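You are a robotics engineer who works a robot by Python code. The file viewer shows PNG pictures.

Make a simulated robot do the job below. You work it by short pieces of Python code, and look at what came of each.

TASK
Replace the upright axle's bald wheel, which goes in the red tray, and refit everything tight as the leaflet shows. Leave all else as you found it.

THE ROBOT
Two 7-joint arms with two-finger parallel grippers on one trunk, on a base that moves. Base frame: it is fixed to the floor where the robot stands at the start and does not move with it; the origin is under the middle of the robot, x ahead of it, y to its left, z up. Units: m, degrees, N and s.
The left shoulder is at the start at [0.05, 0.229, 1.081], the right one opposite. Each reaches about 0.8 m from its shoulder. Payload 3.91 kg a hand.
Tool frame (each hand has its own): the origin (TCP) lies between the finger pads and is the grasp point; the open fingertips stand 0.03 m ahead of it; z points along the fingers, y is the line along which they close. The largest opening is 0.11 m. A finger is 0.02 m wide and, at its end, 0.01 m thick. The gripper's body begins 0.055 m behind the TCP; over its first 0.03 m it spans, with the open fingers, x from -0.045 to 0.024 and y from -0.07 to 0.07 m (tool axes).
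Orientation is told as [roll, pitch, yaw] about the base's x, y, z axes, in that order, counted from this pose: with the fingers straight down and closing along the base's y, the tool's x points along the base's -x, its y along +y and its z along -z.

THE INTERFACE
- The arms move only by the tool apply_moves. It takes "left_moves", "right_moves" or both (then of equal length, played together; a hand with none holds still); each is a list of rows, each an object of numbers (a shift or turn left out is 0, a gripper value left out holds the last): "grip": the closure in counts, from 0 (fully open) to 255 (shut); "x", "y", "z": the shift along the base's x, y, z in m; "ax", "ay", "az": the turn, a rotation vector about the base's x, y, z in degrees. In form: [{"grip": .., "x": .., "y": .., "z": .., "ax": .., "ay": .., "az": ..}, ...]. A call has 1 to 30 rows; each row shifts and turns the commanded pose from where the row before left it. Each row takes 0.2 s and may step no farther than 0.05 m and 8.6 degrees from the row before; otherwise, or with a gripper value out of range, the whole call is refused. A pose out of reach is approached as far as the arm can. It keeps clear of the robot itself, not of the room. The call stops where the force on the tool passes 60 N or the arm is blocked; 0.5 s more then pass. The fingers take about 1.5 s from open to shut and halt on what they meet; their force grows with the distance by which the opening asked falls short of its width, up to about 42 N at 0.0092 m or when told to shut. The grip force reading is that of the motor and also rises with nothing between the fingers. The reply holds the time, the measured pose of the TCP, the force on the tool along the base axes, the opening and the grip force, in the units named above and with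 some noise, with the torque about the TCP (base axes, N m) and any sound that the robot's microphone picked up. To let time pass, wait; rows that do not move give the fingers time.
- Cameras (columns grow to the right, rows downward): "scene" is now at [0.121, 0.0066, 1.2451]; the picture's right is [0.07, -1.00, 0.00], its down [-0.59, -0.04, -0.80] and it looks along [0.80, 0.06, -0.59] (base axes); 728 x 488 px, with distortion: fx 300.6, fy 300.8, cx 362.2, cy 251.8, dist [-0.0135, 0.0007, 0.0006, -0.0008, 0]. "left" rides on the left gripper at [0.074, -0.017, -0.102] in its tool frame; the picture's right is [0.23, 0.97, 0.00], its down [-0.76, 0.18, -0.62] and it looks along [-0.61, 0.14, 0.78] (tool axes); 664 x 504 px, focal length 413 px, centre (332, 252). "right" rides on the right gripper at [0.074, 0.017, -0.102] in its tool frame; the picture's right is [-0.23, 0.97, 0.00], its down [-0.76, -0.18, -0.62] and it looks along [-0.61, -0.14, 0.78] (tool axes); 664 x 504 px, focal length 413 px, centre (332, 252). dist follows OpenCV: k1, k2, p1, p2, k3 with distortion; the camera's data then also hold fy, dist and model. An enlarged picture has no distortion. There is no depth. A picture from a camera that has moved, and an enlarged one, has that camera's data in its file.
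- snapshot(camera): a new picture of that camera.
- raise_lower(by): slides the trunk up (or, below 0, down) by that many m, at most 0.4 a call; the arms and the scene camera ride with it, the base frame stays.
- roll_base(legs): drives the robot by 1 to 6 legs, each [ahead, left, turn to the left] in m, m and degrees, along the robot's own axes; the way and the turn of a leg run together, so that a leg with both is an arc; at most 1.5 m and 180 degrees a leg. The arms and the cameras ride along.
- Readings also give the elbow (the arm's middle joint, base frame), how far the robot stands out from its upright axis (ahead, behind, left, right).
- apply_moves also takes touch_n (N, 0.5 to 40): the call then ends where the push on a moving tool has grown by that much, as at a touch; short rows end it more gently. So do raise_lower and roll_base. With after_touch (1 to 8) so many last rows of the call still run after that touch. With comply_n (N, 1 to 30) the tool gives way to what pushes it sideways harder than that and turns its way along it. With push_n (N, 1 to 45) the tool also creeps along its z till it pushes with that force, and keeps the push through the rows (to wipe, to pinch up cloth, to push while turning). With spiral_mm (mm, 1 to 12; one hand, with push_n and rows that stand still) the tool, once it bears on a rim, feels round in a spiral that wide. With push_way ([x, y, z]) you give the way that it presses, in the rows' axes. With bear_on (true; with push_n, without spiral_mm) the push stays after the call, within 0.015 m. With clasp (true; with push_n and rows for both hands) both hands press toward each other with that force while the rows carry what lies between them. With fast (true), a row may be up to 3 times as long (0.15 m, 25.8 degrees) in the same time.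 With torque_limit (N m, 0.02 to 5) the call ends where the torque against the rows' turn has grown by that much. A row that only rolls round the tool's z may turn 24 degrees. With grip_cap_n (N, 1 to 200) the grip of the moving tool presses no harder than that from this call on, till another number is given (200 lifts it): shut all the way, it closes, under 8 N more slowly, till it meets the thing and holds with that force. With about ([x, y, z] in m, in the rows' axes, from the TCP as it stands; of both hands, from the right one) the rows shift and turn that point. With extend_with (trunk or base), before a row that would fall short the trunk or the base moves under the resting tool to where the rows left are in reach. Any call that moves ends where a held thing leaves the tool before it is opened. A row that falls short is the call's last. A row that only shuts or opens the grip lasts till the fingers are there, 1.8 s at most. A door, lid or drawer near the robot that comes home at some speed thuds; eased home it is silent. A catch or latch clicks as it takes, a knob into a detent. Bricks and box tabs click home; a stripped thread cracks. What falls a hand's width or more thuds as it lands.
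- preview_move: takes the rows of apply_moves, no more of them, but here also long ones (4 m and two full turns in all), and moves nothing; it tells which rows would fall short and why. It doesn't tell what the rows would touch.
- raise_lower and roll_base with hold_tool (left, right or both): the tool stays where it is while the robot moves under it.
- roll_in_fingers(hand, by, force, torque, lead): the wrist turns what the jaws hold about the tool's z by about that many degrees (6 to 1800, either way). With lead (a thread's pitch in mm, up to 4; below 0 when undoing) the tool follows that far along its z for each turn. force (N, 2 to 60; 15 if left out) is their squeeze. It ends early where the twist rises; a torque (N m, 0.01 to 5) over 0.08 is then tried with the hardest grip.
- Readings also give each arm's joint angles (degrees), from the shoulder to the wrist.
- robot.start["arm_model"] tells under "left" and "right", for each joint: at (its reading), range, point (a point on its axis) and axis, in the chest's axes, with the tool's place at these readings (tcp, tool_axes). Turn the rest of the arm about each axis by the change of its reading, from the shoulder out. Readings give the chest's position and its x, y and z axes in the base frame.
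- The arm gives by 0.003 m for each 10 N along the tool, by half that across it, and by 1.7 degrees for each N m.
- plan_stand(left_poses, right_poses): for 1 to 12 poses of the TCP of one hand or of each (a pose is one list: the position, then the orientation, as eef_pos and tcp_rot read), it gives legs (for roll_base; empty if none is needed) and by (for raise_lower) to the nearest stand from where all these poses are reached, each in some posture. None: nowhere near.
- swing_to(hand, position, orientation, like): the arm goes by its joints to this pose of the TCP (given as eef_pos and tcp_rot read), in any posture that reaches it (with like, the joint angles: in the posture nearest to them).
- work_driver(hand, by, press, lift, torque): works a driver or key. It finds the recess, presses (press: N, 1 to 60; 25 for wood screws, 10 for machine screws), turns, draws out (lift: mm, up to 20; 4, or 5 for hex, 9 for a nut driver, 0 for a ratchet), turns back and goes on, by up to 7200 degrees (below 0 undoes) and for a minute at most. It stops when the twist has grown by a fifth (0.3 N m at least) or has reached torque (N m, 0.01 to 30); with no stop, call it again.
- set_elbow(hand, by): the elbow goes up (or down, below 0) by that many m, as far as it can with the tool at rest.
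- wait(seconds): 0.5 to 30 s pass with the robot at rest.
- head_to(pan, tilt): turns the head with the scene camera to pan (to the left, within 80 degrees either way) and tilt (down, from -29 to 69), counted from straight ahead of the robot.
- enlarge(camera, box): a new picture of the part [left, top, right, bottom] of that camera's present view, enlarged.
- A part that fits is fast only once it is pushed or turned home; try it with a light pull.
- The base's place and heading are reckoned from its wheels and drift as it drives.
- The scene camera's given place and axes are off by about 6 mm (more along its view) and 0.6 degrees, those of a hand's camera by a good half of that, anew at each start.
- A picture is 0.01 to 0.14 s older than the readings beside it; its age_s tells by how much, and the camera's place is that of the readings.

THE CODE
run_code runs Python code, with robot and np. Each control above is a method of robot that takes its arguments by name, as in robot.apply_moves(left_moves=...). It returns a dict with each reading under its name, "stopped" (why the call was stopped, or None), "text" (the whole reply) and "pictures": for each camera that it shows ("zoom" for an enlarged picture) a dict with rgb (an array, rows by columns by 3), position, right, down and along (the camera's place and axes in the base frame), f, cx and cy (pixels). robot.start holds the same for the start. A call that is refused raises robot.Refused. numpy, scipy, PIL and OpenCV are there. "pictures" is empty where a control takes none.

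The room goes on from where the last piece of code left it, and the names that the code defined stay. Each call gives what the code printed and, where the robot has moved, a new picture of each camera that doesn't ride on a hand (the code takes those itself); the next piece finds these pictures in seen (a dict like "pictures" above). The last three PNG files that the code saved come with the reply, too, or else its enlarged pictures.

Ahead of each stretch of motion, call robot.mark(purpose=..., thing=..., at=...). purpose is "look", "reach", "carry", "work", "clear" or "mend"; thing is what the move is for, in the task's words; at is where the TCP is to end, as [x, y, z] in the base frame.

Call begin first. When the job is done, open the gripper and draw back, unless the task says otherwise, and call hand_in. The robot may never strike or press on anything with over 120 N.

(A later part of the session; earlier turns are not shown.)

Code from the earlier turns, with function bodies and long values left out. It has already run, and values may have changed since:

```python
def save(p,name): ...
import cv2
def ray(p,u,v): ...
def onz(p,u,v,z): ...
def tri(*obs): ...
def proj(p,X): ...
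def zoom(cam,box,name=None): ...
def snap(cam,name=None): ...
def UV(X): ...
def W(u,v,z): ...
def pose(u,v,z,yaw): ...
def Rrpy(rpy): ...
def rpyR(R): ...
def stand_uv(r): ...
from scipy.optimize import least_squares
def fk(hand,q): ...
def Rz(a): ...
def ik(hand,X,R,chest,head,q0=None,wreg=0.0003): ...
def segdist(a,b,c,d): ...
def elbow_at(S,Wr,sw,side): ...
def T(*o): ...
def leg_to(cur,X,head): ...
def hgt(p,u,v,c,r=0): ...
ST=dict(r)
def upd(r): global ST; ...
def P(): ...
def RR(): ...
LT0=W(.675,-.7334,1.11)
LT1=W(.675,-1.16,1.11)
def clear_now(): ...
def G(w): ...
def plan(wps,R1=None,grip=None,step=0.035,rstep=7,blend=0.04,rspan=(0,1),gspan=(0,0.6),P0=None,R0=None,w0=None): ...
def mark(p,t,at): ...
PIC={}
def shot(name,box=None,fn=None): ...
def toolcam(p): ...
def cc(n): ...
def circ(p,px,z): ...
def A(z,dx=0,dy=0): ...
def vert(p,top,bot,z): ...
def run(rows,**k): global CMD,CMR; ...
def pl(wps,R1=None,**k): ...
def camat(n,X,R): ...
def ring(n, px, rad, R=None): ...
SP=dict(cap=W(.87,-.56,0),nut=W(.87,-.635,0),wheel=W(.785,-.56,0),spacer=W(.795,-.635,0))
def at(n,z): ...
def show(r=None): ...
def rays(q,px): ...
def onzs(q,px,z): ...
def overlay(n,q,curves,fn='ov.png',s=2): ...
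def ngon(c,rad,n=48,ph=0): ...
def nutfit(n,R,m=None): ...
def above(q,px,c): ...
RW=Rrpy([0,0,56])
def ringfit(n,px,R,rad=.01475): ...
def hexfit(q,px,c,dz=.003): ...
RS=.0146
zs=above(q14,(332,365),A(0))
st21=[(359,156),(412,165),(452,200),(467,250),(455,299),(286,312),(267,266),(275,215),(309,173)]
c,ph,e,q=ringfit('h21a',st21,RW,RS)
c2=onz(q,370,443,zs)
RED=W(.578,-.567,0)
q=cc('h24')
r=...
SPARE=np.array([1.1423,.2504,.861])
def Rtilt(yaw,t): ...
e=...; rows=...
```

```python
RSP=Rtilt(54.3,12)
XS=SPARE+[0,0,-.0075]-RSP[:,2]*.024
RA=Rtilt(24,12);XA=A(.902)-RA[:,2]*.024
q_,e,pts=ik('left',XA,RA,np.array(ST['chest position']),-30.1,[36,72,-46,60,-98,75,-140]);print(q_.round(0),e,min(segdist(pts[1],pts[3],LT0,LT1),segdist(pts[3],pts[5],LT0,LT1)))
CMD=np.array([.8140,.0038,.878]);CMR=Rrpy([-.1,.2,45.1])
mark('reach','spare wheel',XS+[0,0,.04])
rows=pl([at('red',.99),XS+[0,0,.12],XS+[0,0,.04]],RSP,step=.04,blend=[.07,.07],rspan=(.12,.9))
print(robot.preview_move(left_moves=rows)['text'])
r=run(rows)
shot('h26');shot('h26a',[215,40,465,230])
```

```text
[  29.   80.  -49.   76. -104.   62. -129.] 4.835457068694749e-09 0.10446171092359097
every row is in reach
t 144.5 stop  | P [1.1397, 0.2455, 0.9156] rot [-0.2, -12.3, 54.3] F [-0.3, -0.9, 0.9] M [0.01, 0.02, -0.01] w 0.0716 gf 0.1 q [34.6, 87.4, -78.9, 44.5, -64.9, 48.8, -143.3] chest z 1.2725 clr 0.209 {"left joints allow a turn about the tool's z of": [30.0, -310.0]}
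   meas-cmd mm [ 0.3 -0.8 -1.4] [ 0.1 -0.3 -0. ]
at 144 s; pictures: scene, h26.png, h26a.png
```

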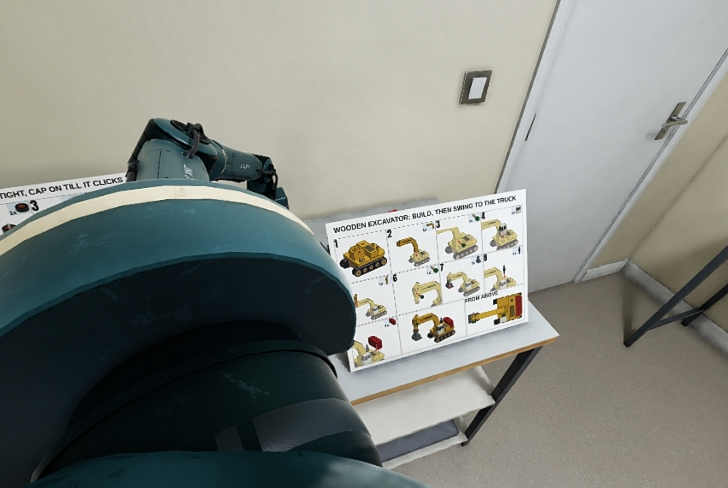

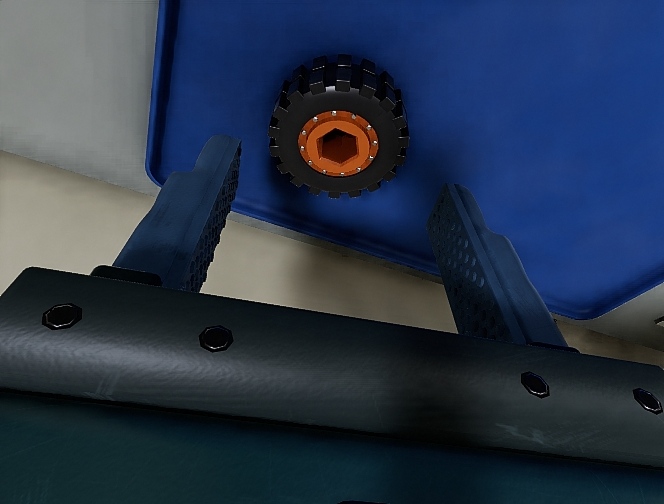

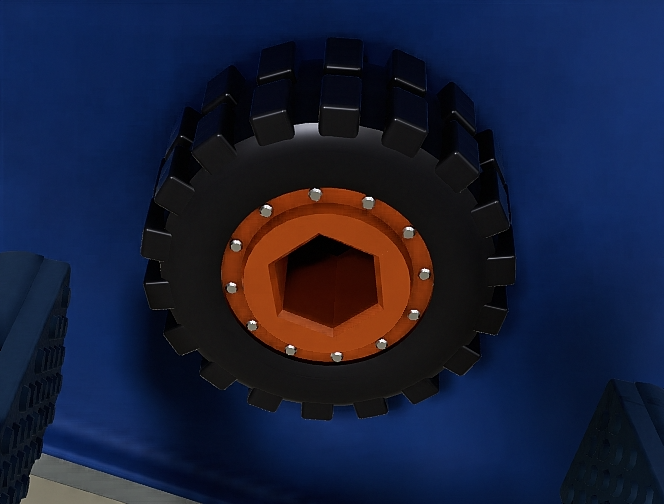

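```python
st26=[(315,194),(368,202),(408,232),(424,274),(414,314),(381,344),(336,356),(290,349),(252,325),(232,287),(236,245),(266,210)]
c,ph,e,q=ringfit('h26a',st26,RR(),RS);print(c,ph,e,P()+c,hexfit(q,[(319,233),(374,254),(383,307),(334,338),(275,317),(268,264)],c))
want=SPARE-XS;print('want',want,'shift',c-want)
CMD=SPARE-c
mark('reach','spare wheel',XS)
r=run(pl([XS],step=.018));shot('h27a',[215,120,465,310])
if not r['stopped'] and abs(r['left_force'][2])<3:
    r=run([dict(grip=255)],grip_cap_n=30)
shot('h27');shot('h27b',[215,120,465,310])
```

```text
[ 0.0056  0.0047 -0.0535] 14.0 0.04 [1.1453 0.2502 0.8621] (np.float64(15.1), array([0.0103, 0.0098, 0.0089, 0.0085, 0.0091, 0.0098]))
want [ 0.0029  0.0041 -0.016 ] shift [ 0.0027  0.0007 -0.0376]
t 145.7 stop  | P [1.1415, 0.2467, 0.8782] rot [-0.1, -12.3, 54.3] F [-0.2, 0.3, 0.5] M [0.01, -0.03, 0.03] w 0.0716 gf 0.0 q [32.0, 80.1, -79.0, 34.9, -60.8, 47.3, -148.1] chest z 1.2725 clr 0.183 {"left joints allow a turn about the tool's z of": [20.0, -320.0]}
   meas-cmd mm [2.1 0.4 1.2] [ 0.2 -0.3 -0. ]
t 146.7 stop  | P [1.1416, 0.2468, 0.8783] rot [-0.2, -12.3, 54.3] F [0.3, -0.3, 0.2] M [0.01, -0.01, 0.02] w 0.0549 gf 27.8 q [32.0, 80.2, -79.0, 34.9, -60.8, 47.3, -148.1] chest z 1.2725 clr 0.183 {'left_mean force': [0.16, 0.17, 0.21], 'right_mean force': [-0.01, -0.1, -0.03], "left joints allow a turn about the tool's z of": [20.0, -320.0]}
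   meas-cmd mm [2.2 0.5 1.3] [ 0.1 -0.3 -0. ]
at 147 s; pictures: scene, h27a.png, h27.png, h27b.png
```

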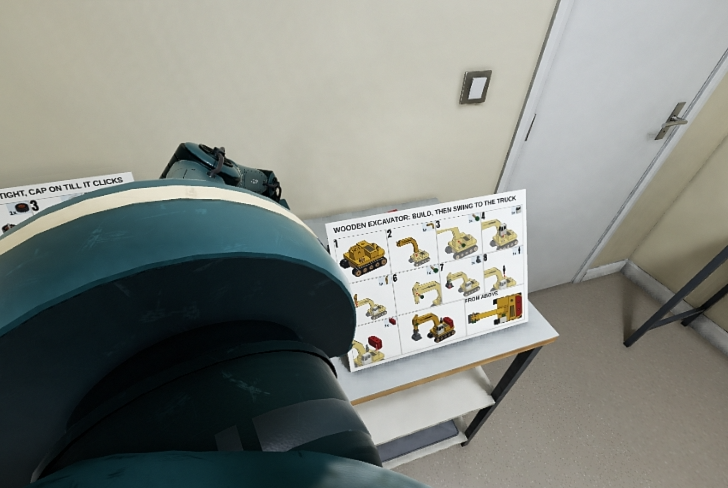

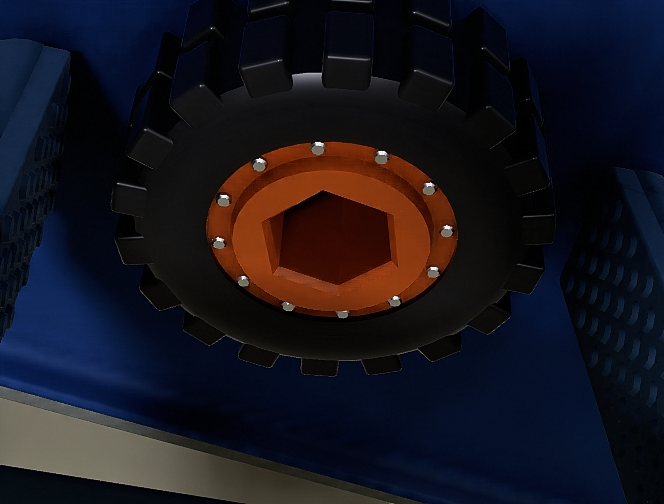

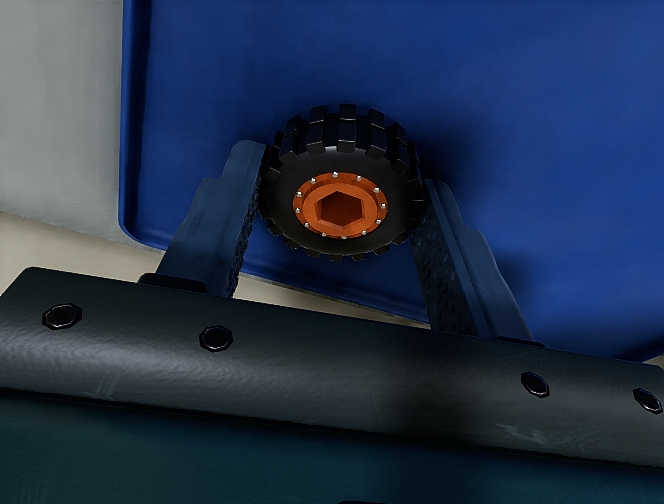

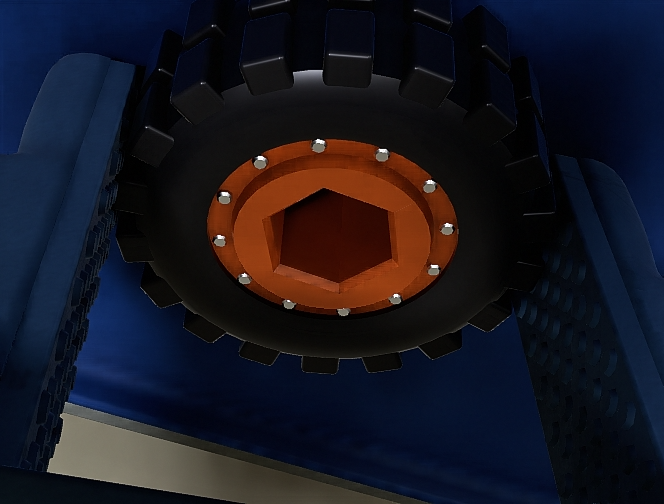

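```python
st27=[(318,145),(382,154),(430,186),(447,229),(433,270),(396,299),(343,311),(289,303),(245,278),(220,240),(224,197),(260,161)]
Rg=Rrpy([-.15,-12.3,54.3])
c,ph,e,q=ringfit('h27b',st27,Rg,RS);print(c,ph,e)
dyaw=43.7-60-ph;print(dyaw)
RA=Rz(dyaw)@RSP;cw=Rz(dyaw)@c
AX=np.array([1.2023,.0073])
CMD=np.array([1.1418,.2466,.8781])
mark('carry','spare wheel',A(.9095)-cw)
rows=pl([CMD+[0,0,.12],A(1.035)-cw,A(.992)-cw],RA,step=.035,blend=[.09,.03],rspan=(.1,.85))
print(robot.preview_move(left_moves=rows)['text'])
r=run(rows);shot('h28');shot('h28a',[215,120,465,310])
if not r['stopped']:
    r=run([dict(z=-.004)]*7,touch_n=3)
shot('h29');shot('h29a',[215,120,465,310])
```

```text
[ 0.0027  0.0037 -0.016 ] 13.9 0.08
-30.199999999999996
every row is in reach
t 149.7 stop  | P [1.1962, 0.0051, 1.0086] rot [-0.1, -12.3, 24.5] F [0.8, 0.3, -0.5] M [0.0, 0.01, -0.03] w 0.0544 gf 28.1 q [46.1, 87.4, -58.5, 82.7, -100.2, 69.6, -127.8] chest z 1.2727 clr 0.146 {"left joints allow a turn about the tool's z of": [40.0, -300.0]}
   meas-cmd mm [-1.9 -0.4  0.6] [ 0.  -0.3  0.4]
t 151.5 stop  | P [1.1977, 0.0063, 0.9802] rot [-0.1, -12.3, 24.5] F [-0.6, -0.2, -1.1] M [0.0, 0.04, 0.03] w 0.0544 gf 28.4 q [43.9, 85.7, -60.0, 80.8, -100.7, 65.7, -127.5] chest z 1.2727 clr 0.132 {"left joints allow a turn about the tool's z of": [40.0, -300.0]}
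   meas-cmd mm [-0.4  0.8  0.2] [ 0.  -0.3  0.4]
at 152 s; pictures: scene, h28a.png, h29.png, h29a.png
```

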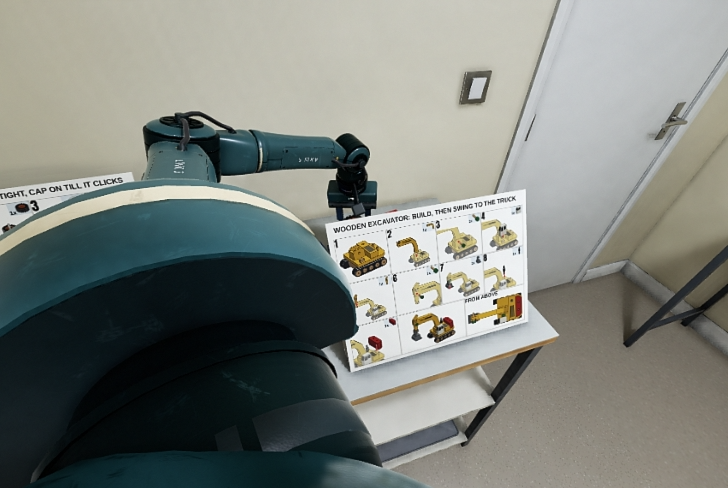

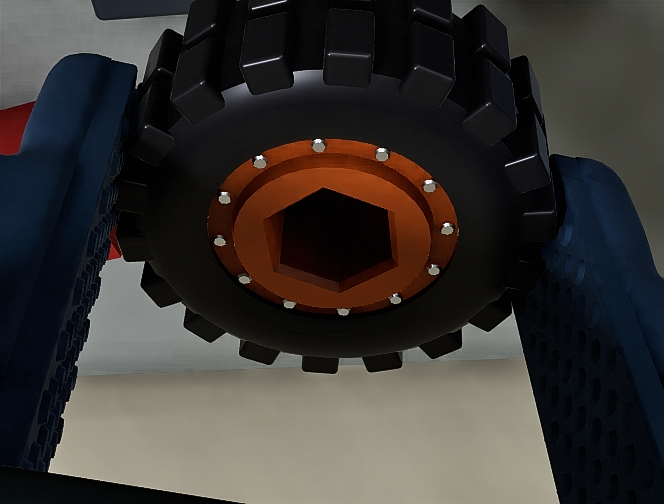

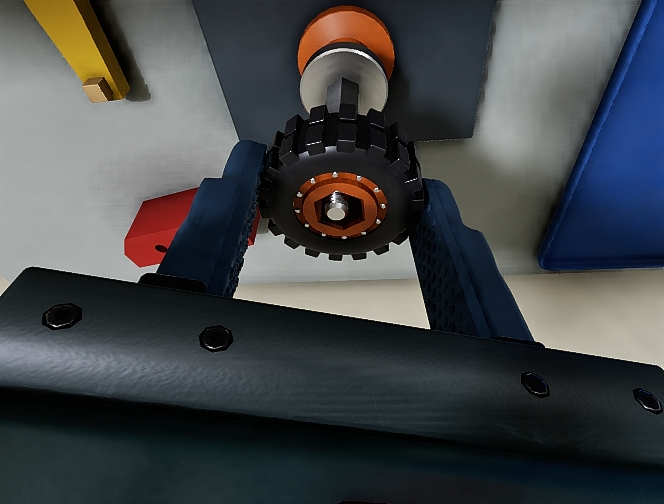

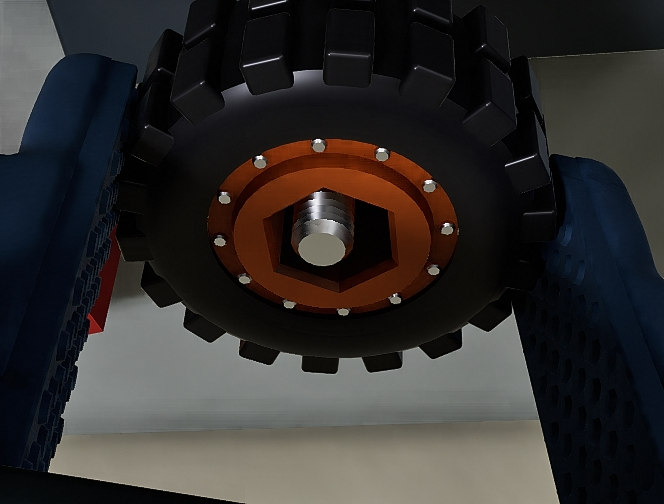

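```python
q=camat('h29a',np.zeros(3),RR());c,ph,e,_=ringfit('h29a',st27,RR(),RS);print(c,ph)
for zt_ in(.979,.980,.981):
    s=onz(q,321.5,249,zs-zt_);print(zt_,((s-c)*1000).round(1))
shot('h29b',[220,0,490,205])
Rm=Rrpy([-.2,-.1,56.1])
for n,z,a,b in(('h14',.9555,(175,150),(447,85)),('h15',.9795,(187,131),(441,72)),('h22',.925,(155,176),(468,107)),('h21',1.0065,(201,116),(394,198)),('h17',1.0065,(198,115),(391,197))):
    qq=camat(n,[0,0,z],Rm);print(n,onz(qq,*a,.855),onz(qq,*b,.855))
qq=camat('h29',[-c[0],-c[1],.98],RR());print(onz(qq,472,137,.855))
```

```text
[ 0.0042  0.0019 -0.016 ] 14.1
0.979 [-0.2 -1.7  3.9]
0.98 [ 0.6 -1.1  2.9]
0.981 [ 1.4 -0.5  1.9]
h14 [ 0.0866 -0.0128  0.855 ] [-0.0528  0.0048  0.855 ]
h15 [ 0.0867 -0.0133  0.855 ] [-0.0546  0.0062  0.855 ]
h22 [ 0.086  -0.0138  0.855 ] [-0.0549  0.0053  0.855 ]
h21 [ 0.0863 -0.0117  0.855 ] [-0.01    0.0879  0.855 ]
h17 [ 0.0877 -0.0129  0.855 ] [-0.0082  0.0863  0.855 ]
[-0.0087  0.0862  0.855 ]
at 152 s; pictures: h29b.png
```

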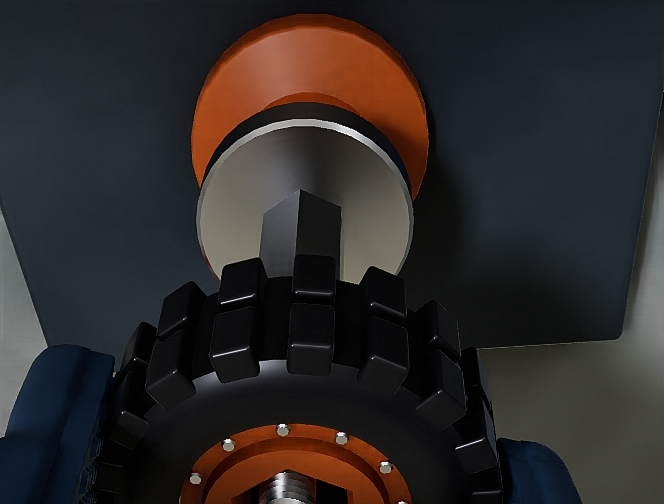

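```python
CMD=CMD-np.array([.0004,-.0011,0])
r=run([dict(x=.0004,y=-.0011,z=-.002,az=-.4)]+[dict(z=-.002)]*5+[dict(z=-.004)]*9+[dict(z=-.0012)]*10,touch_n=5)
shot('h30');shot('h30a',[215,120,465,310])
```

```text
t 156.9 stop stopped in row 24 (left hand): the force on the tool changed by as much as was asked; the commanded pose now lies on the row's line, as far along as the tool got | P [1.1969, 0.0046, 0.9266] rot [-0.1, -12.4, 24.0] F [-0.4, -0.2, -0.6] M [-0.02, 0.04, -0.04] w 0.0544 gf 28.9 q [39.9, 81.2, -62.2, 75.9, -101.9, 59.0, -128.0] chest z 1.2726 clr 0.106 {"left joints allow a turn about the tool's z of": [40.0, -300.0]}
   meas-cmd mm [-1.2 -0.9  6.6] [ 0.1 -0.4  0.3]
at 157 s; pictures: scene, h30.png, h30a.png
```

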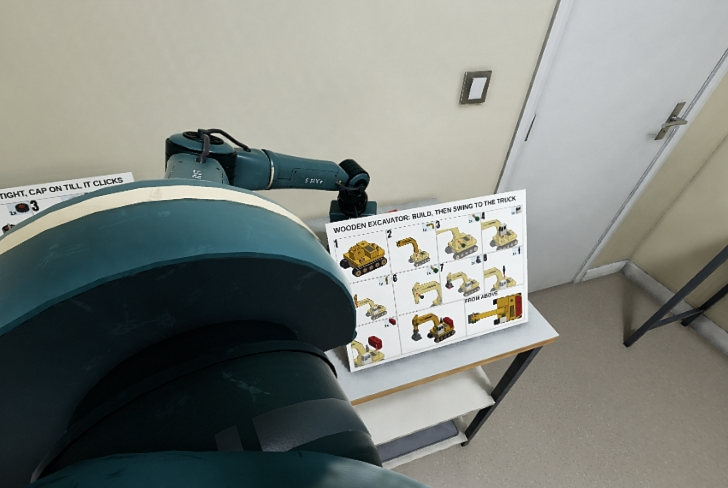

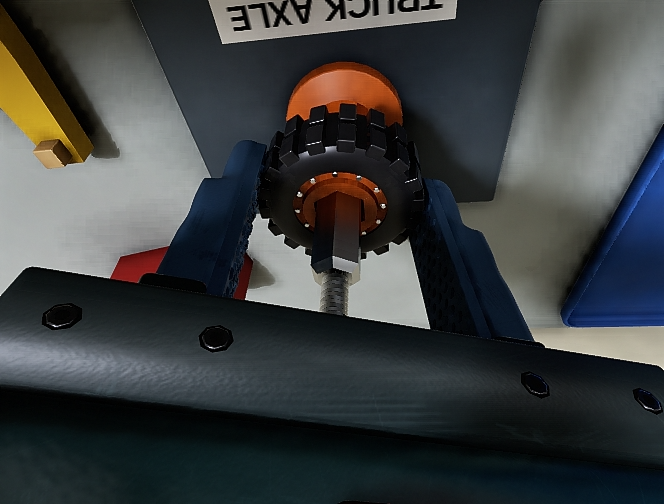

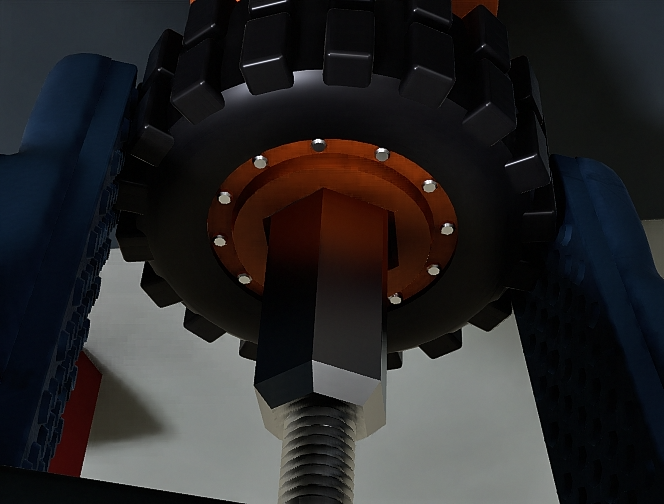

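```python
CMD=A(.9095)-cw+[0,0,.0005];CMR=Rz(-.4)@RA
mark('clear','spare wheel',A(1.02))
r=run([dict(grip=G(.07))]);shot('h30b',[215,120,465,310])
mark('reach','spacer',at('spacer',.895))
rows=pl([A(1.055,-.004,-.002),at('spacer',1.03),at('spacer',.895)],RW,grip=.044,gspan=(.35,1),step=.04,blend=[.035,.1],rspan=(.2,.9))
r=run(rows)
shot('h31');shot('h31a',[215,80,465,270])
```

```text
t 157.4 stop  | P [1.1969, 0.0046, 0.9266] rot [-0.1, -12.4, 24.0] F [0.7, 0.9, 1.0] M [0.02, 0.01, 0.01] w 0.0696 gf 0.0 q [39.9, 81.2, -62.2, 76.0, -101.9, 59.0, -127.9] chest z 1.2727 clr 0.106 {'left_mean force': [-0.45, 0.16, 0.16], 'right_mean force': [0.03, -0.07, -0.18], "left joints allow a turn about the tool's z of": [40.0, -300.0]}
   meas-cmd mm [-1.2 -0.9  0.6] [ 0.1 -0.4  0.3]
t 160.4 stop  | P [1.0184, 0.1038, 0.8949] rot [-0.3, -0.2, 56.0] F [0.3, 0.0, 0.0] M [0.0, 0.03, 0.0] w 0.0448 gf 0.0 q [40.1, 104.1, -92.6, 92.7, -76.3, 38.6, -112.1] chest z 1.2731 clr 0.154 {"left joints allow a turn about the tool's z of": [60.0, -290.0]}
   meas-cmd mm [-0.8 -0.6 -0.1] [-0.  -0.4 -0. ]
at 160 s; pictures: scene, h30b.png, h31.png, h31a.png
```

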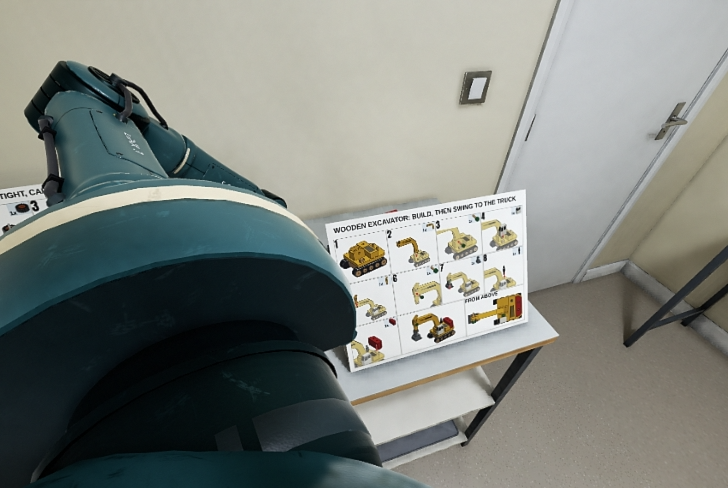

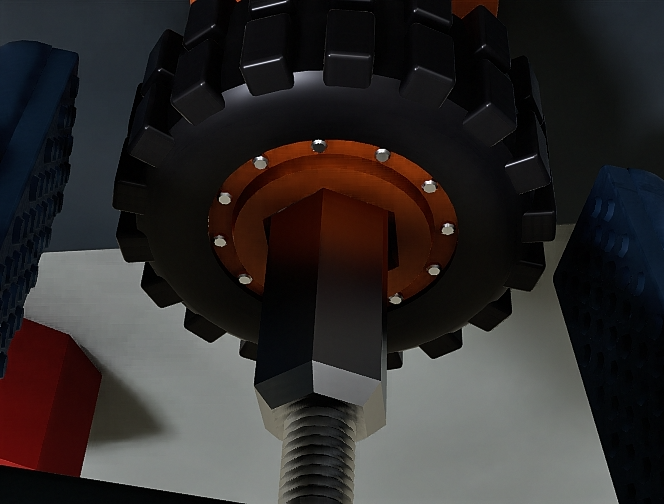

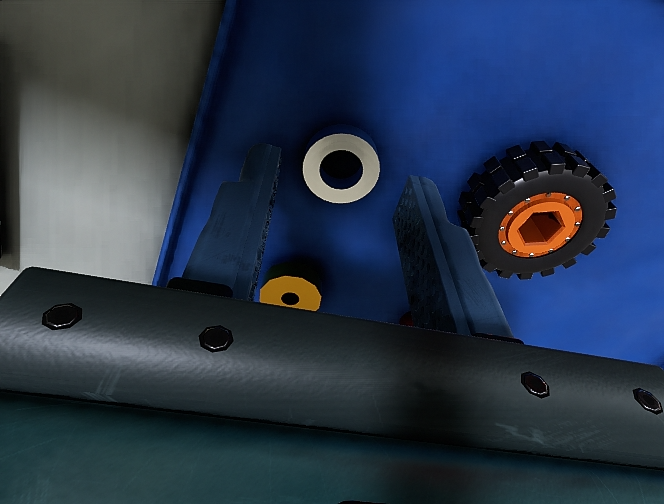

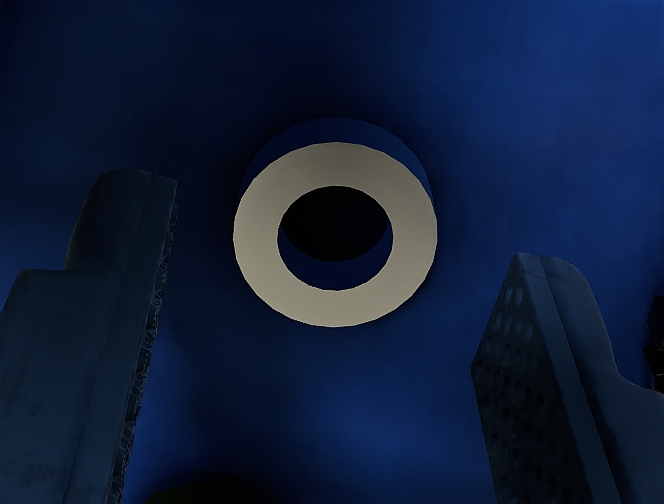

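```python
def spfit(n,R):
    q=camat(n,np.zeros(3),R);im=cv2.GaussianBlur(PIC[n]['rgb'],(3,3),0).astype(int)
    m=((im[...,0]>45)&(im[...,0]>im[...,2])).astype(np.uint8)
    ct=max(cv2.findContours(m,cv2.RETR_EXTERNAL,cv2.CHAIN_APPROX_NONE)[0],key=cv2.contourArea)[:,0]+.5
    X=onzs(q,ct,-.05)[:,:2]
    s=least_squares(lambda p:(np.linalg.norm(X-p[:2],axis=1)-p[2])*1000,[*X.mean(0),.015],loss='cauchy',f_scale=.1,x_scale=1e-3)
    return q['position']+(np.r_[s.x[:2],-.05]-q['position'])*.0148/s.x[2],np.median(abs(s.fun))
ref=spfit('h20a',RW)[0];now=spfit('h31a',RW)[0];print(ref,spfit('h20b',RW),now)
tgt=CMD+now-np.array([0,0,ref[2]-.0008])
mark('reach','spacer',tgt)
r=run(pl([tgt],grip=.038,step=.012)+[dict(grip=255)],grip_cap_n=25)
shot('h32a',[215,120,465,310]);cs=spfit('h32a',RW)[0];print(cs)
```

```text
[ 0.0001  0.0002 -0.0225] (array([-0.0005,  0.0007, -0.0219]), np.float64(0.06696635529741812)) [-0.0002  0.001  -0.0435]
t 161.9 stop  | P [1.0183, 0.1055, 0.8757] rot [-0.3, -0.1, 56.0] F [-0.8, 0.2, 0.4] M [0.0, 0.01, -0.01] w 0.0283 gf 22.0 q [39.2, 101.2, -94.4, 90.1, -75.4, 35.9, -112.8] chest z 1.2731 clr 0.156 {"left joints allow a turn about the tool's z of": [60.0, -280.0]}
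   meas-cmd mm [-0.7  0.1  0.9] [-0.1 -0.3 -0. ]
[ 0.      0.0001 -0.0234]
at 162 s; pictures: scene, h32a.png
```

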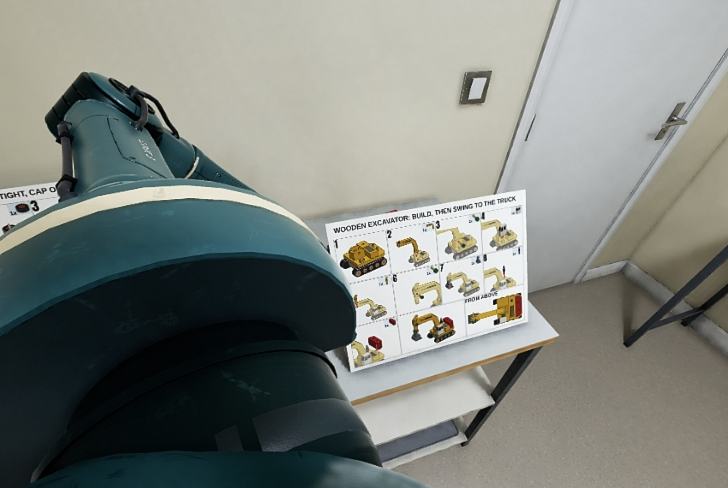

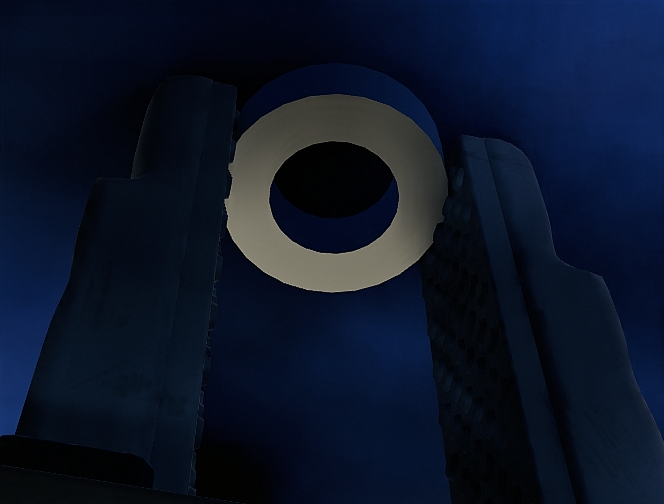

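```python
AX=np.array([1.2022,.0070])
mark('carry','spacer',A(.9445))
r=run(pl([CMD+[0,0,.15],A(1.05),A(.978)],step=.035,blend=[.1,.03]))
shot('h33');shot('h33a',[215,120,465,310])
```

```text
t 165.2 stop  | P [1.201, 0.0063, 0.9785] rot [-0.3, -0.1, 56.0] F [0.9, -0.5, 0.1] M [-0.05, 0.01, 0.01] w 0.0282 gf 22.5 q [44.2, 77.8, -52.2, 66.3, -95.2, 79.4, -107.9] chest z 1.273 clr 0.133 {"left joints allow a turn about the tool's z of": [60.0, -280.0]}
   meas-cmd mm [-1.2 -0.7  0.5] [-0.1 -0.3 -0. ]
at 165 s; pictures: scene, h33.png, h33a.png
```

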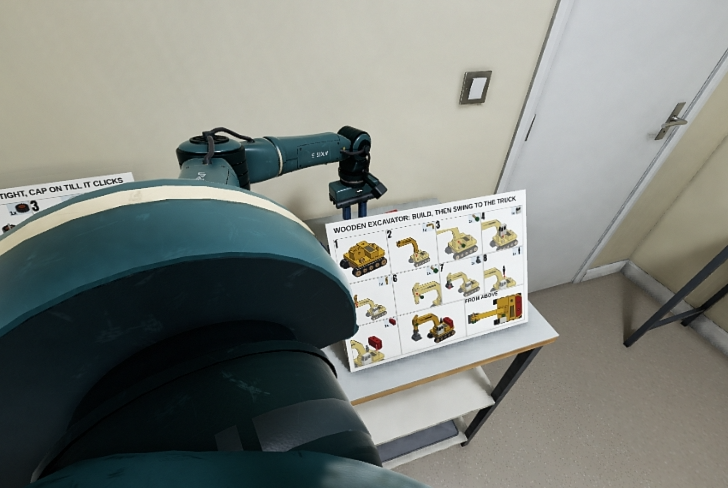

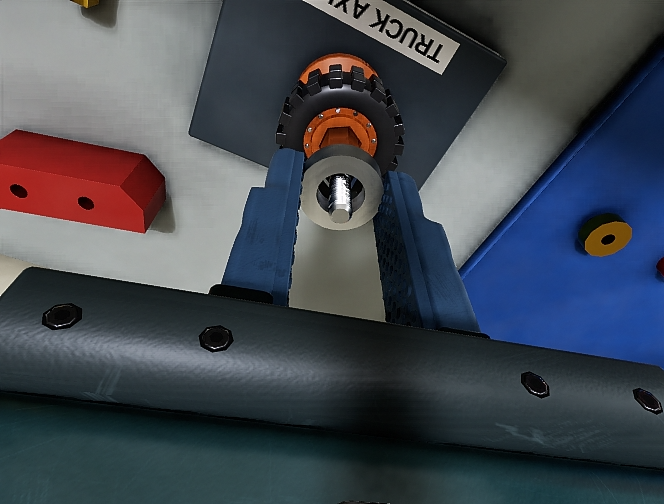

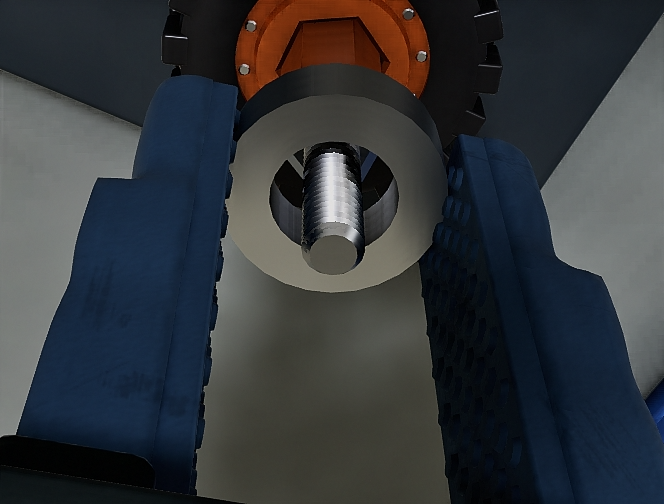

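```python
def locate(n,R,top,studs,zst,z0):
    # TCP relative to the axle line
    def f(p):
        q=camat(n,p,R);res=[]
        if top is not None: res+=list(onz(q,*top,zs)[:2]*2000)
        for s in studs:
            X=onz(q,*s,zst)[:2];a=np.radians(np.round((np.degrees(np.arctan2(X[1],X[0]))-13.7)/30)*30+13.7)
            res+=list((X-RS*np.array([np.cos(a),np.sin(a)]))*1000)
        return res+[(p[2]-z0)*400]
    s=least_squares(f,[0,0,z0],x_scale=1e-3);return s.x
print(locate('h18b',RW,(342,447),[(326,63),(272,81),(384,73),(425,108)],.9095,.9435))
print(locate('h19a',RW,(337,280),[(247,37),(241,81),(411,24),(425,68)],.9095,.9716))
loc=locate('h33a',RW,(332.5,255),[(251,26),(244,69),(408,14),(420,56)],.9095,.9785);print(loc)
CMD=A(loc[2],loc[0],loc[1])
r=run([dict(x=float(-loc[0]),y=float(-loc[1]-.0001),z=-.002)]+[dict(z=-.002)]*4+[dict(z=-.004)]*5+[dict(z=-.0012)]*9,touch_n=5)
shot('h34');shot('h34a',[215,120,465,310])
```

```text
[ 0.0001 -0.0003  0.9436]
[ 0.0002 -0.0002  0.9719]
[-0.0003 -0.0012  0.979 ]
t 169.1 stop stopped in row 17 (left hand): the force on the tool changed by as much as was asked; the commanded pose now lies on the row's line, as far along as the tool got | P [1.2027, 0.0072, 0.9434] rot [-0.3, -0.1, 56.0] F [0.5, -0.2, 0.0] M [-0.01, -0.02, 0.02] w 0.0282 gf 21.7 q [41.7, 75.2, -53.2, 62.8, -95.3, 75.3, -109.3] chest z 1.2729 clr 0.118 {"left joints allow a turn about the tool's z of": [60.0, -280.0]}
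   meas-cmd mm [0.5 0.3 5.2] [-0.1 -0.3 -0. ]
at 169 s; pictures: scene, h34.png, h34a.png
```

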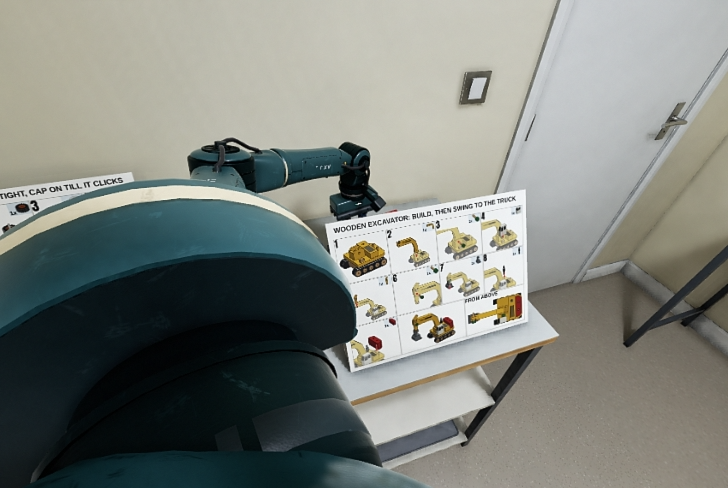

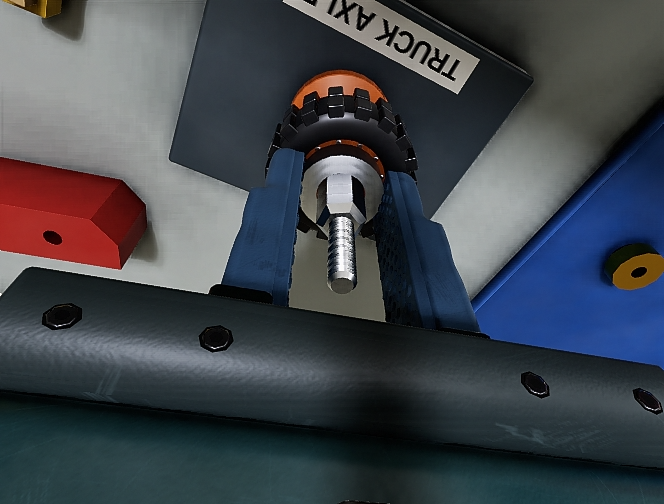

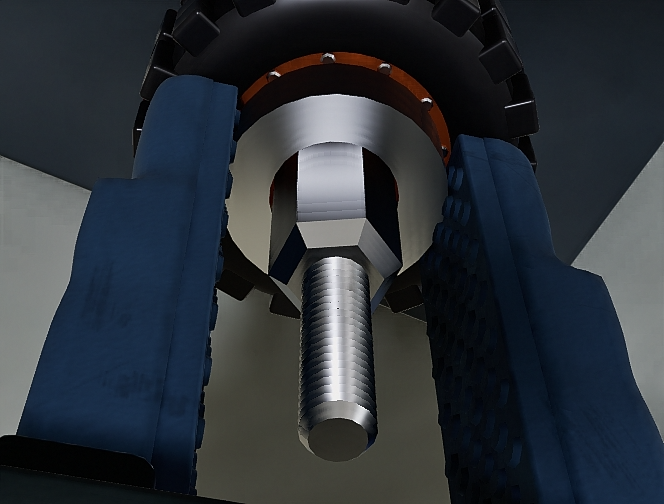

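```python
CMD=A(.944);CMR=RW.copy()
mark('clear','spacer',A(1.02))
r=run([dict(grip=G(.044))]);shot('h34b',[215,120,465,310])
mark('reach','upper wheel',at('wheel',.905))
r=run(pl([A(1.055),at('wheel',1.03),at('wheel',.905)],RW,grip=.07,gspan=(.15,1),step=.04,blend=[.035,.1]))
shot('h35');shot('h35a',[215,80,465,270])
```

```text
t 169.6 stop  | P [1.2027, 0.0071, 0.9433] rot [-0.4, -0.2, 56.0] F [-1.1, 0.2, -0.7] M [-0.03, 0.02, -0.03] w 0.044 gf 0.0 q [41.6, 75.2, -53.2, 62.8, -95.3, 75.3, -109.3] chest z 1.273 clr 0.117 {'left_mean force': [0.02, 0.1, 0.22], 'right_mean force': [0.16, -0.38, -0.17], "left joints allow a turn about the tool's z of": [60.0, -280.0]}
   meas-cmd mm [ 0.5  0.1 -0.7] [-0.1 -0.4 -0. ]
t 172.8 stop  | P [0.9529, 0.1519, 0.9051] rot [0.0, -0.4, 56.0] F [-0.7, -0.8, 1.3] M [0.01, 0.03, -0.02] w 0.0704 gf 0.1 q [46.4, 113.3, -106.1, 96.9, -72.1, 33.0, -122.6] chest z 1.2731 clr 0.204 {"left joints allow a turn about the tool's z of": [50.0, -360.0]}
   meas-cmd mm [0.5 1.  0.1] [ 0.3 -0.2  0. ]
at 173 s; pictures: scene, h34b.png, h35.png, h35a.png
```

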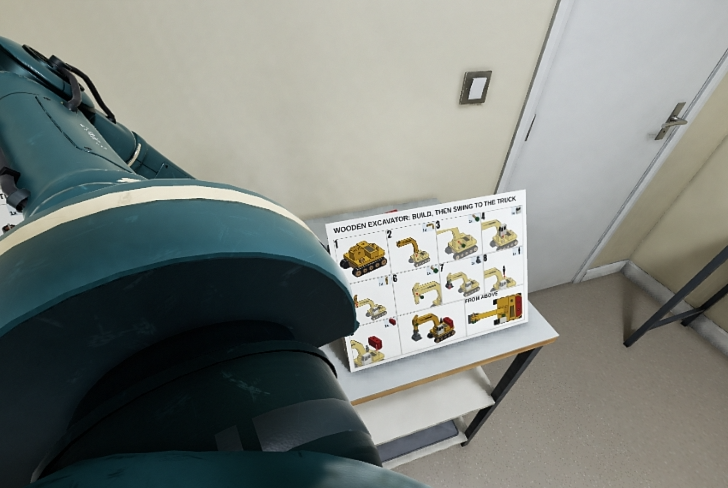

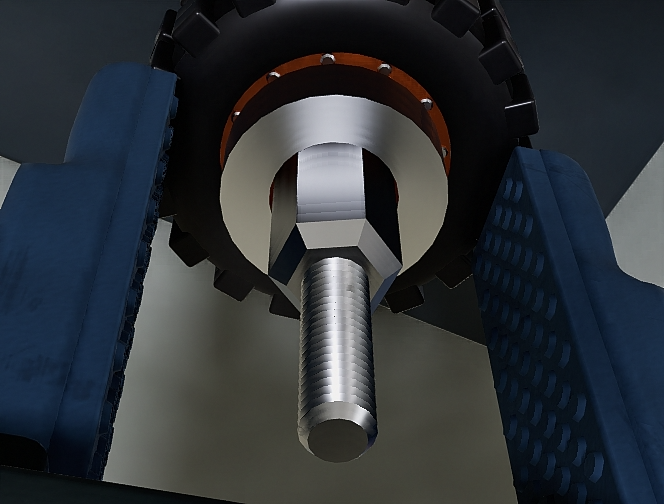

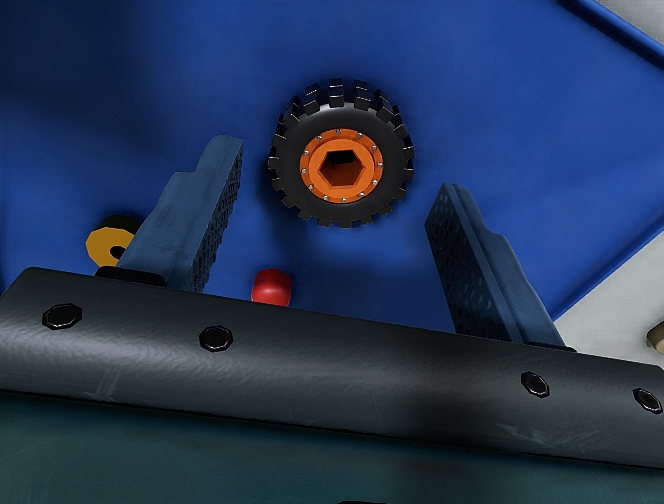

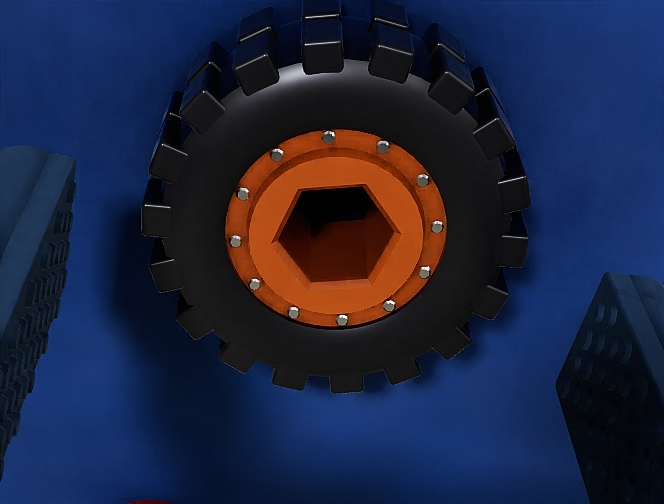

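```python
st35=[(328,137),(383,146),(422,180),(437,226),(424,272),(389,305),(342,320),(293,312),(254,284),(235,241),(243,194),(276,155)]
c,ph,e,q=ringfit('h35a',st35,RW,RS);print(c,ph,e)
tgt=CMD+c-np.array([0,0,-.0158])
mark('reach','upper wheel',tgt)
r=run(pl([tgt],grip=.065,step=.014)+[dict(grip=255)],grip_cap_n=25)
shot('h36a',[215,120,465,310])
```

```text
[-0.0008 -0.0004 -0.0425] 13.8 0.05
t 174.5 stop  | P [0.9516, 0.1505, 0.8787] rot [0.0, -0.5, 56.0] F [-0.2, 0.1, -0.1] M [0.01, 0.02, -0.02] w 0.0545 gf 21.6 q [46.2, 109.1, -109.6, 94.2, -71.0, 29.0, -122.6] chest z 1.273 clr 0.205 {"left joints allow a turn about the tool's z of": [50.0, -360.0]}
   meas-cmd mm [0.  0.  0.4] [ 0.4 -0.3  0. ]
at 175 s; pictures: scene, h36a.png
```

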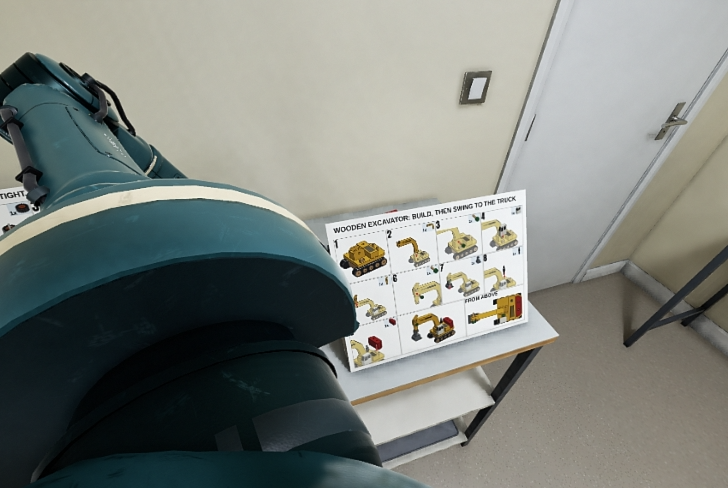

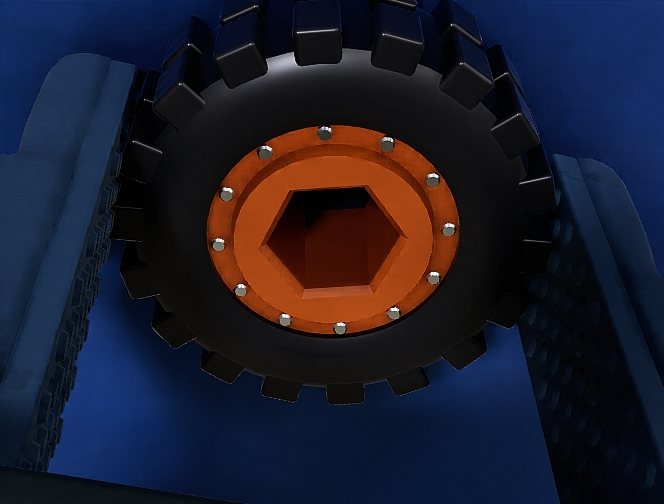

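```python
st36=[(324,132),(387,143),(432,179),(449,229),(433,277),(393,313),(340,328),(285,319),(240,289),(218,244),(226,194),(265,152)]
cu,ph,e,q=ringfit('h36a',st36,RW,RS);print(cu,ph,e)
mark('carry','upper wheel',A(.9405)-cu)
r=run(pl([CMD+[0,0,.15],A(1.04)-cu,A(.992)-cu],step=.035,blend=[.1,.03]))
if not r['stopped']: r=run([dict(z=-.0047)]*6,touch_n=3)
shot('h37');shot('h37a',[215,120,465,310])
```

```text
[ 0.0005  0.0008 -0.0159] 13.6 0.05
t 177.9 stop  | P [1.2026, 0.0066, 1.0072] rot [-0.1, -0.4, 56.0] F [0.5, 0.5, -1.0] M [-0.02, 0.02, 0.01] w 0.0545 gf 21.6 q [46.0, 79.0, -49.8, 67.9, -96.2, 84.0, -107.4] chest z 1.2722 clr 0.145 {"left joints allow a turn about the tool's z of": [60.0, -280.0]}
   meas-cmd mm [ 0.9  0.4 -0.7] [ 0.3 -0.3 -0. ]
t 179.6 stop  | P [1.2008, 0.0055, 0.9795] rot [-0.1, -0.4, 56.0] F [-0.5, -0.2, -2.2] M [-0.01, 0.03, 0.04] w 0.0545 gf 22.1 q [43.5, 77.6, -50.9, 66.1, -95.9, 80.1, -108.0] chest z 1.2722 clr 0.133 {"left joints allow a turn about the tool's z of": [60.0, -280.0]}
   meas-cmd mm [-0.9 -0.7 -0.2] [ 0.3 -0.3 -0. ]
at 180 s; pictures: scene, h37.png, h37a.png
```

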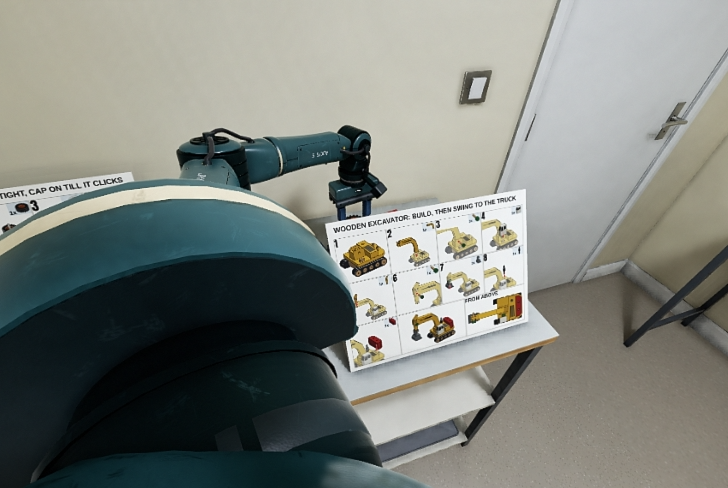

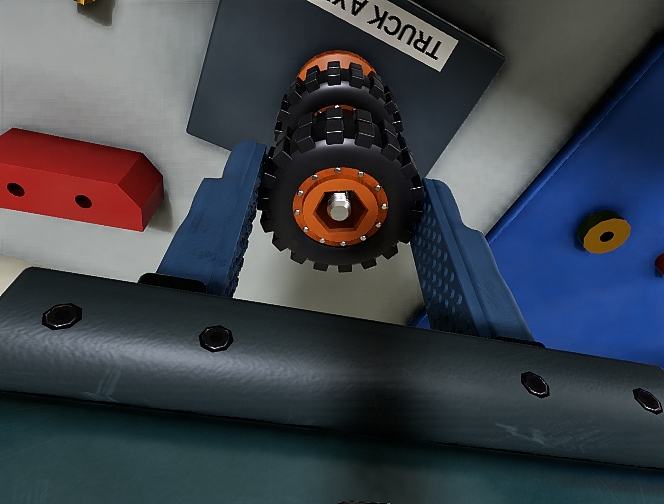

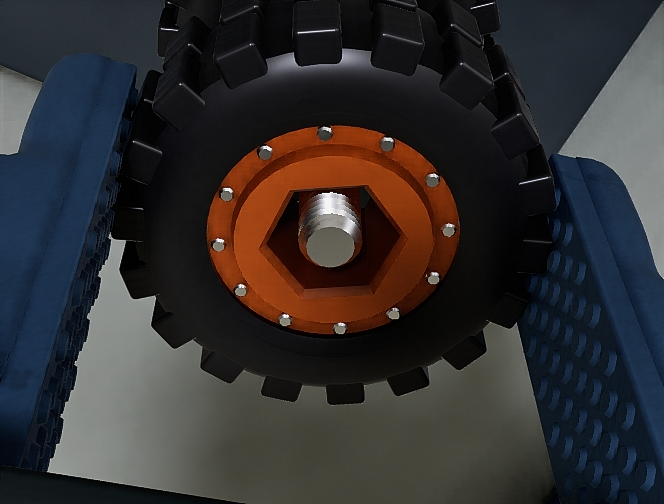

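```python
q=camat('h37a',np.zeros(3),RW);d=onz(q,330,247,zs-.9797)-cu;print(d)
r=run([dict(x=float(d[0]),y=float(d[1]),z=-.002)]+[dict(z=-.002)]*3+[dict(z=-.003)]*4+[dict(z=-.0012)]*9,touch_n=5)
shot('h38');shot('h38a',[215,120,465,310])
```

```text
[ 0.0002 -0.0005  0.0031]
t 181.4 stop stopped in row 6 (left hand): the force on the tool changed by as much as was asked; the commanded pose now lies on the row's line, as far along as the tool got | P [1.2013, 0.0066, 0.9705] rot [0.1, -0.4, 56.0] F [-0.5, 0.1, 0.8] M [-0.01, 0.05, 0.0] w 0.0545 gf 22.4 q [42.8, 77.0, -51.1, 65.6, -96.0, 79.2, -108.2] chest z 1.2722 clr 0.128 {"left joints allow a turn about the tool's z of": [60.0, -280.0]}
   meas-cmd mm [-0.6  0.9 21.6] [ 0.4 -0.1  0. ]
at 181 s; pictures: scene, h38.png, h38a.png
```

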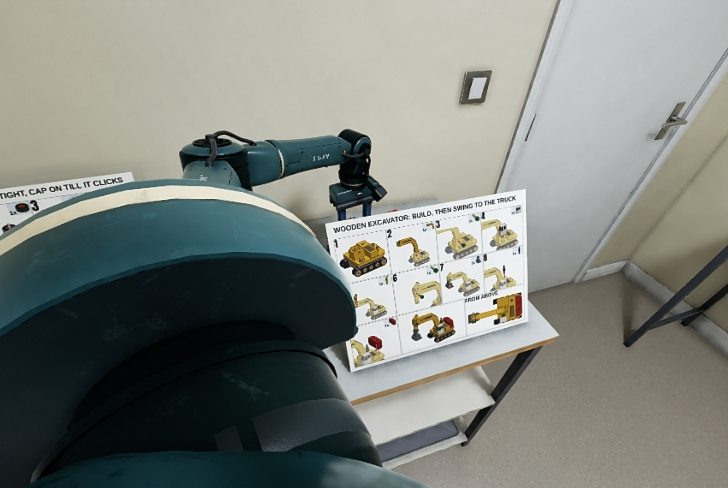

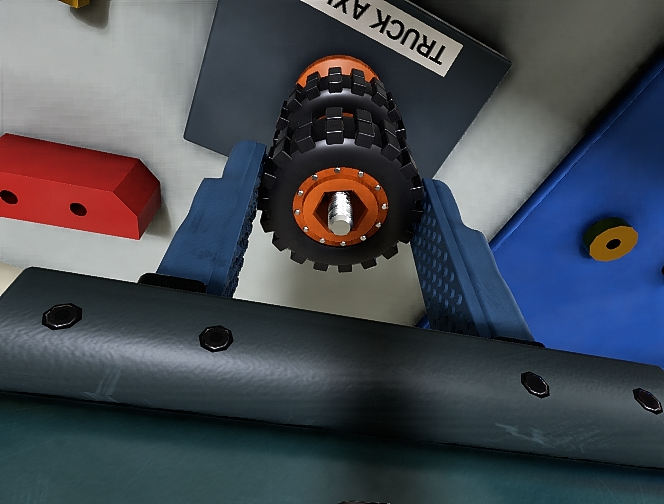

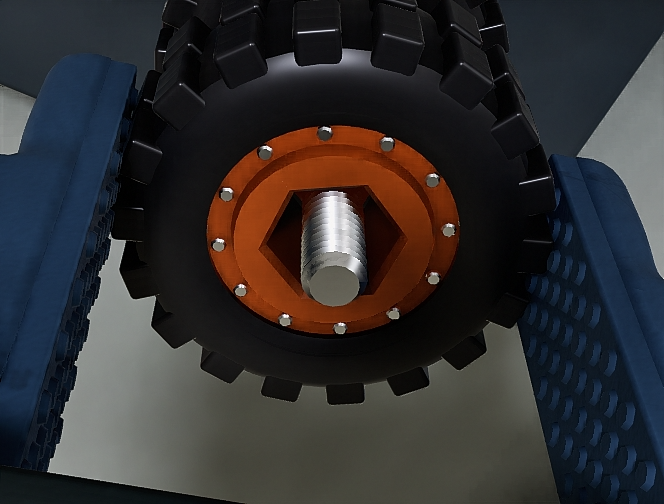

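```python
q=camat('h38a',np.zeros(3),RW)
for z in(.9695,.9705,.9715):print(z,(onz(q,334.5,286,zs-z)-cu)*1000)
for n,z,a,b,R in(('h15',.9795,(187,131),(441,72),Rm),('h37',.9797,(186,131),(439,73),Rrpy([-.1,-.4,56])),('h38',.9705,(183,137),(444,77),RR())):
    qq=camat(n,[0,0,z],R);print(n,onz(qq,*a,.855),onz(qq,*b,.855))
print(PIC['h37']['position'],PIC['h38']['position'])
```

```text
0.9695 [-0.5537 -1.5971 13.2816]
0.9705 [-0.3274 -0.9277 12.2816]
0.9715 [-0.1012 -0.2582 11.2816]
h15 [ 0.0867 -0.0133  0.855 ] [-0.0546  0.0062  0.855 ]
h37 [ 0.0875 -0.0129  0.855 ] [-0.0534  0.0071  0.855 ]
h38 [ 0.0859 -0.0128  0.855 ] [-0.0545  0.007   0.855 ]
[ 1.174  -0.0646  1.0795] [ 1.1735 -0.0646  1.0733]
at 181 s; pictures: none, as the robot has not moved
```

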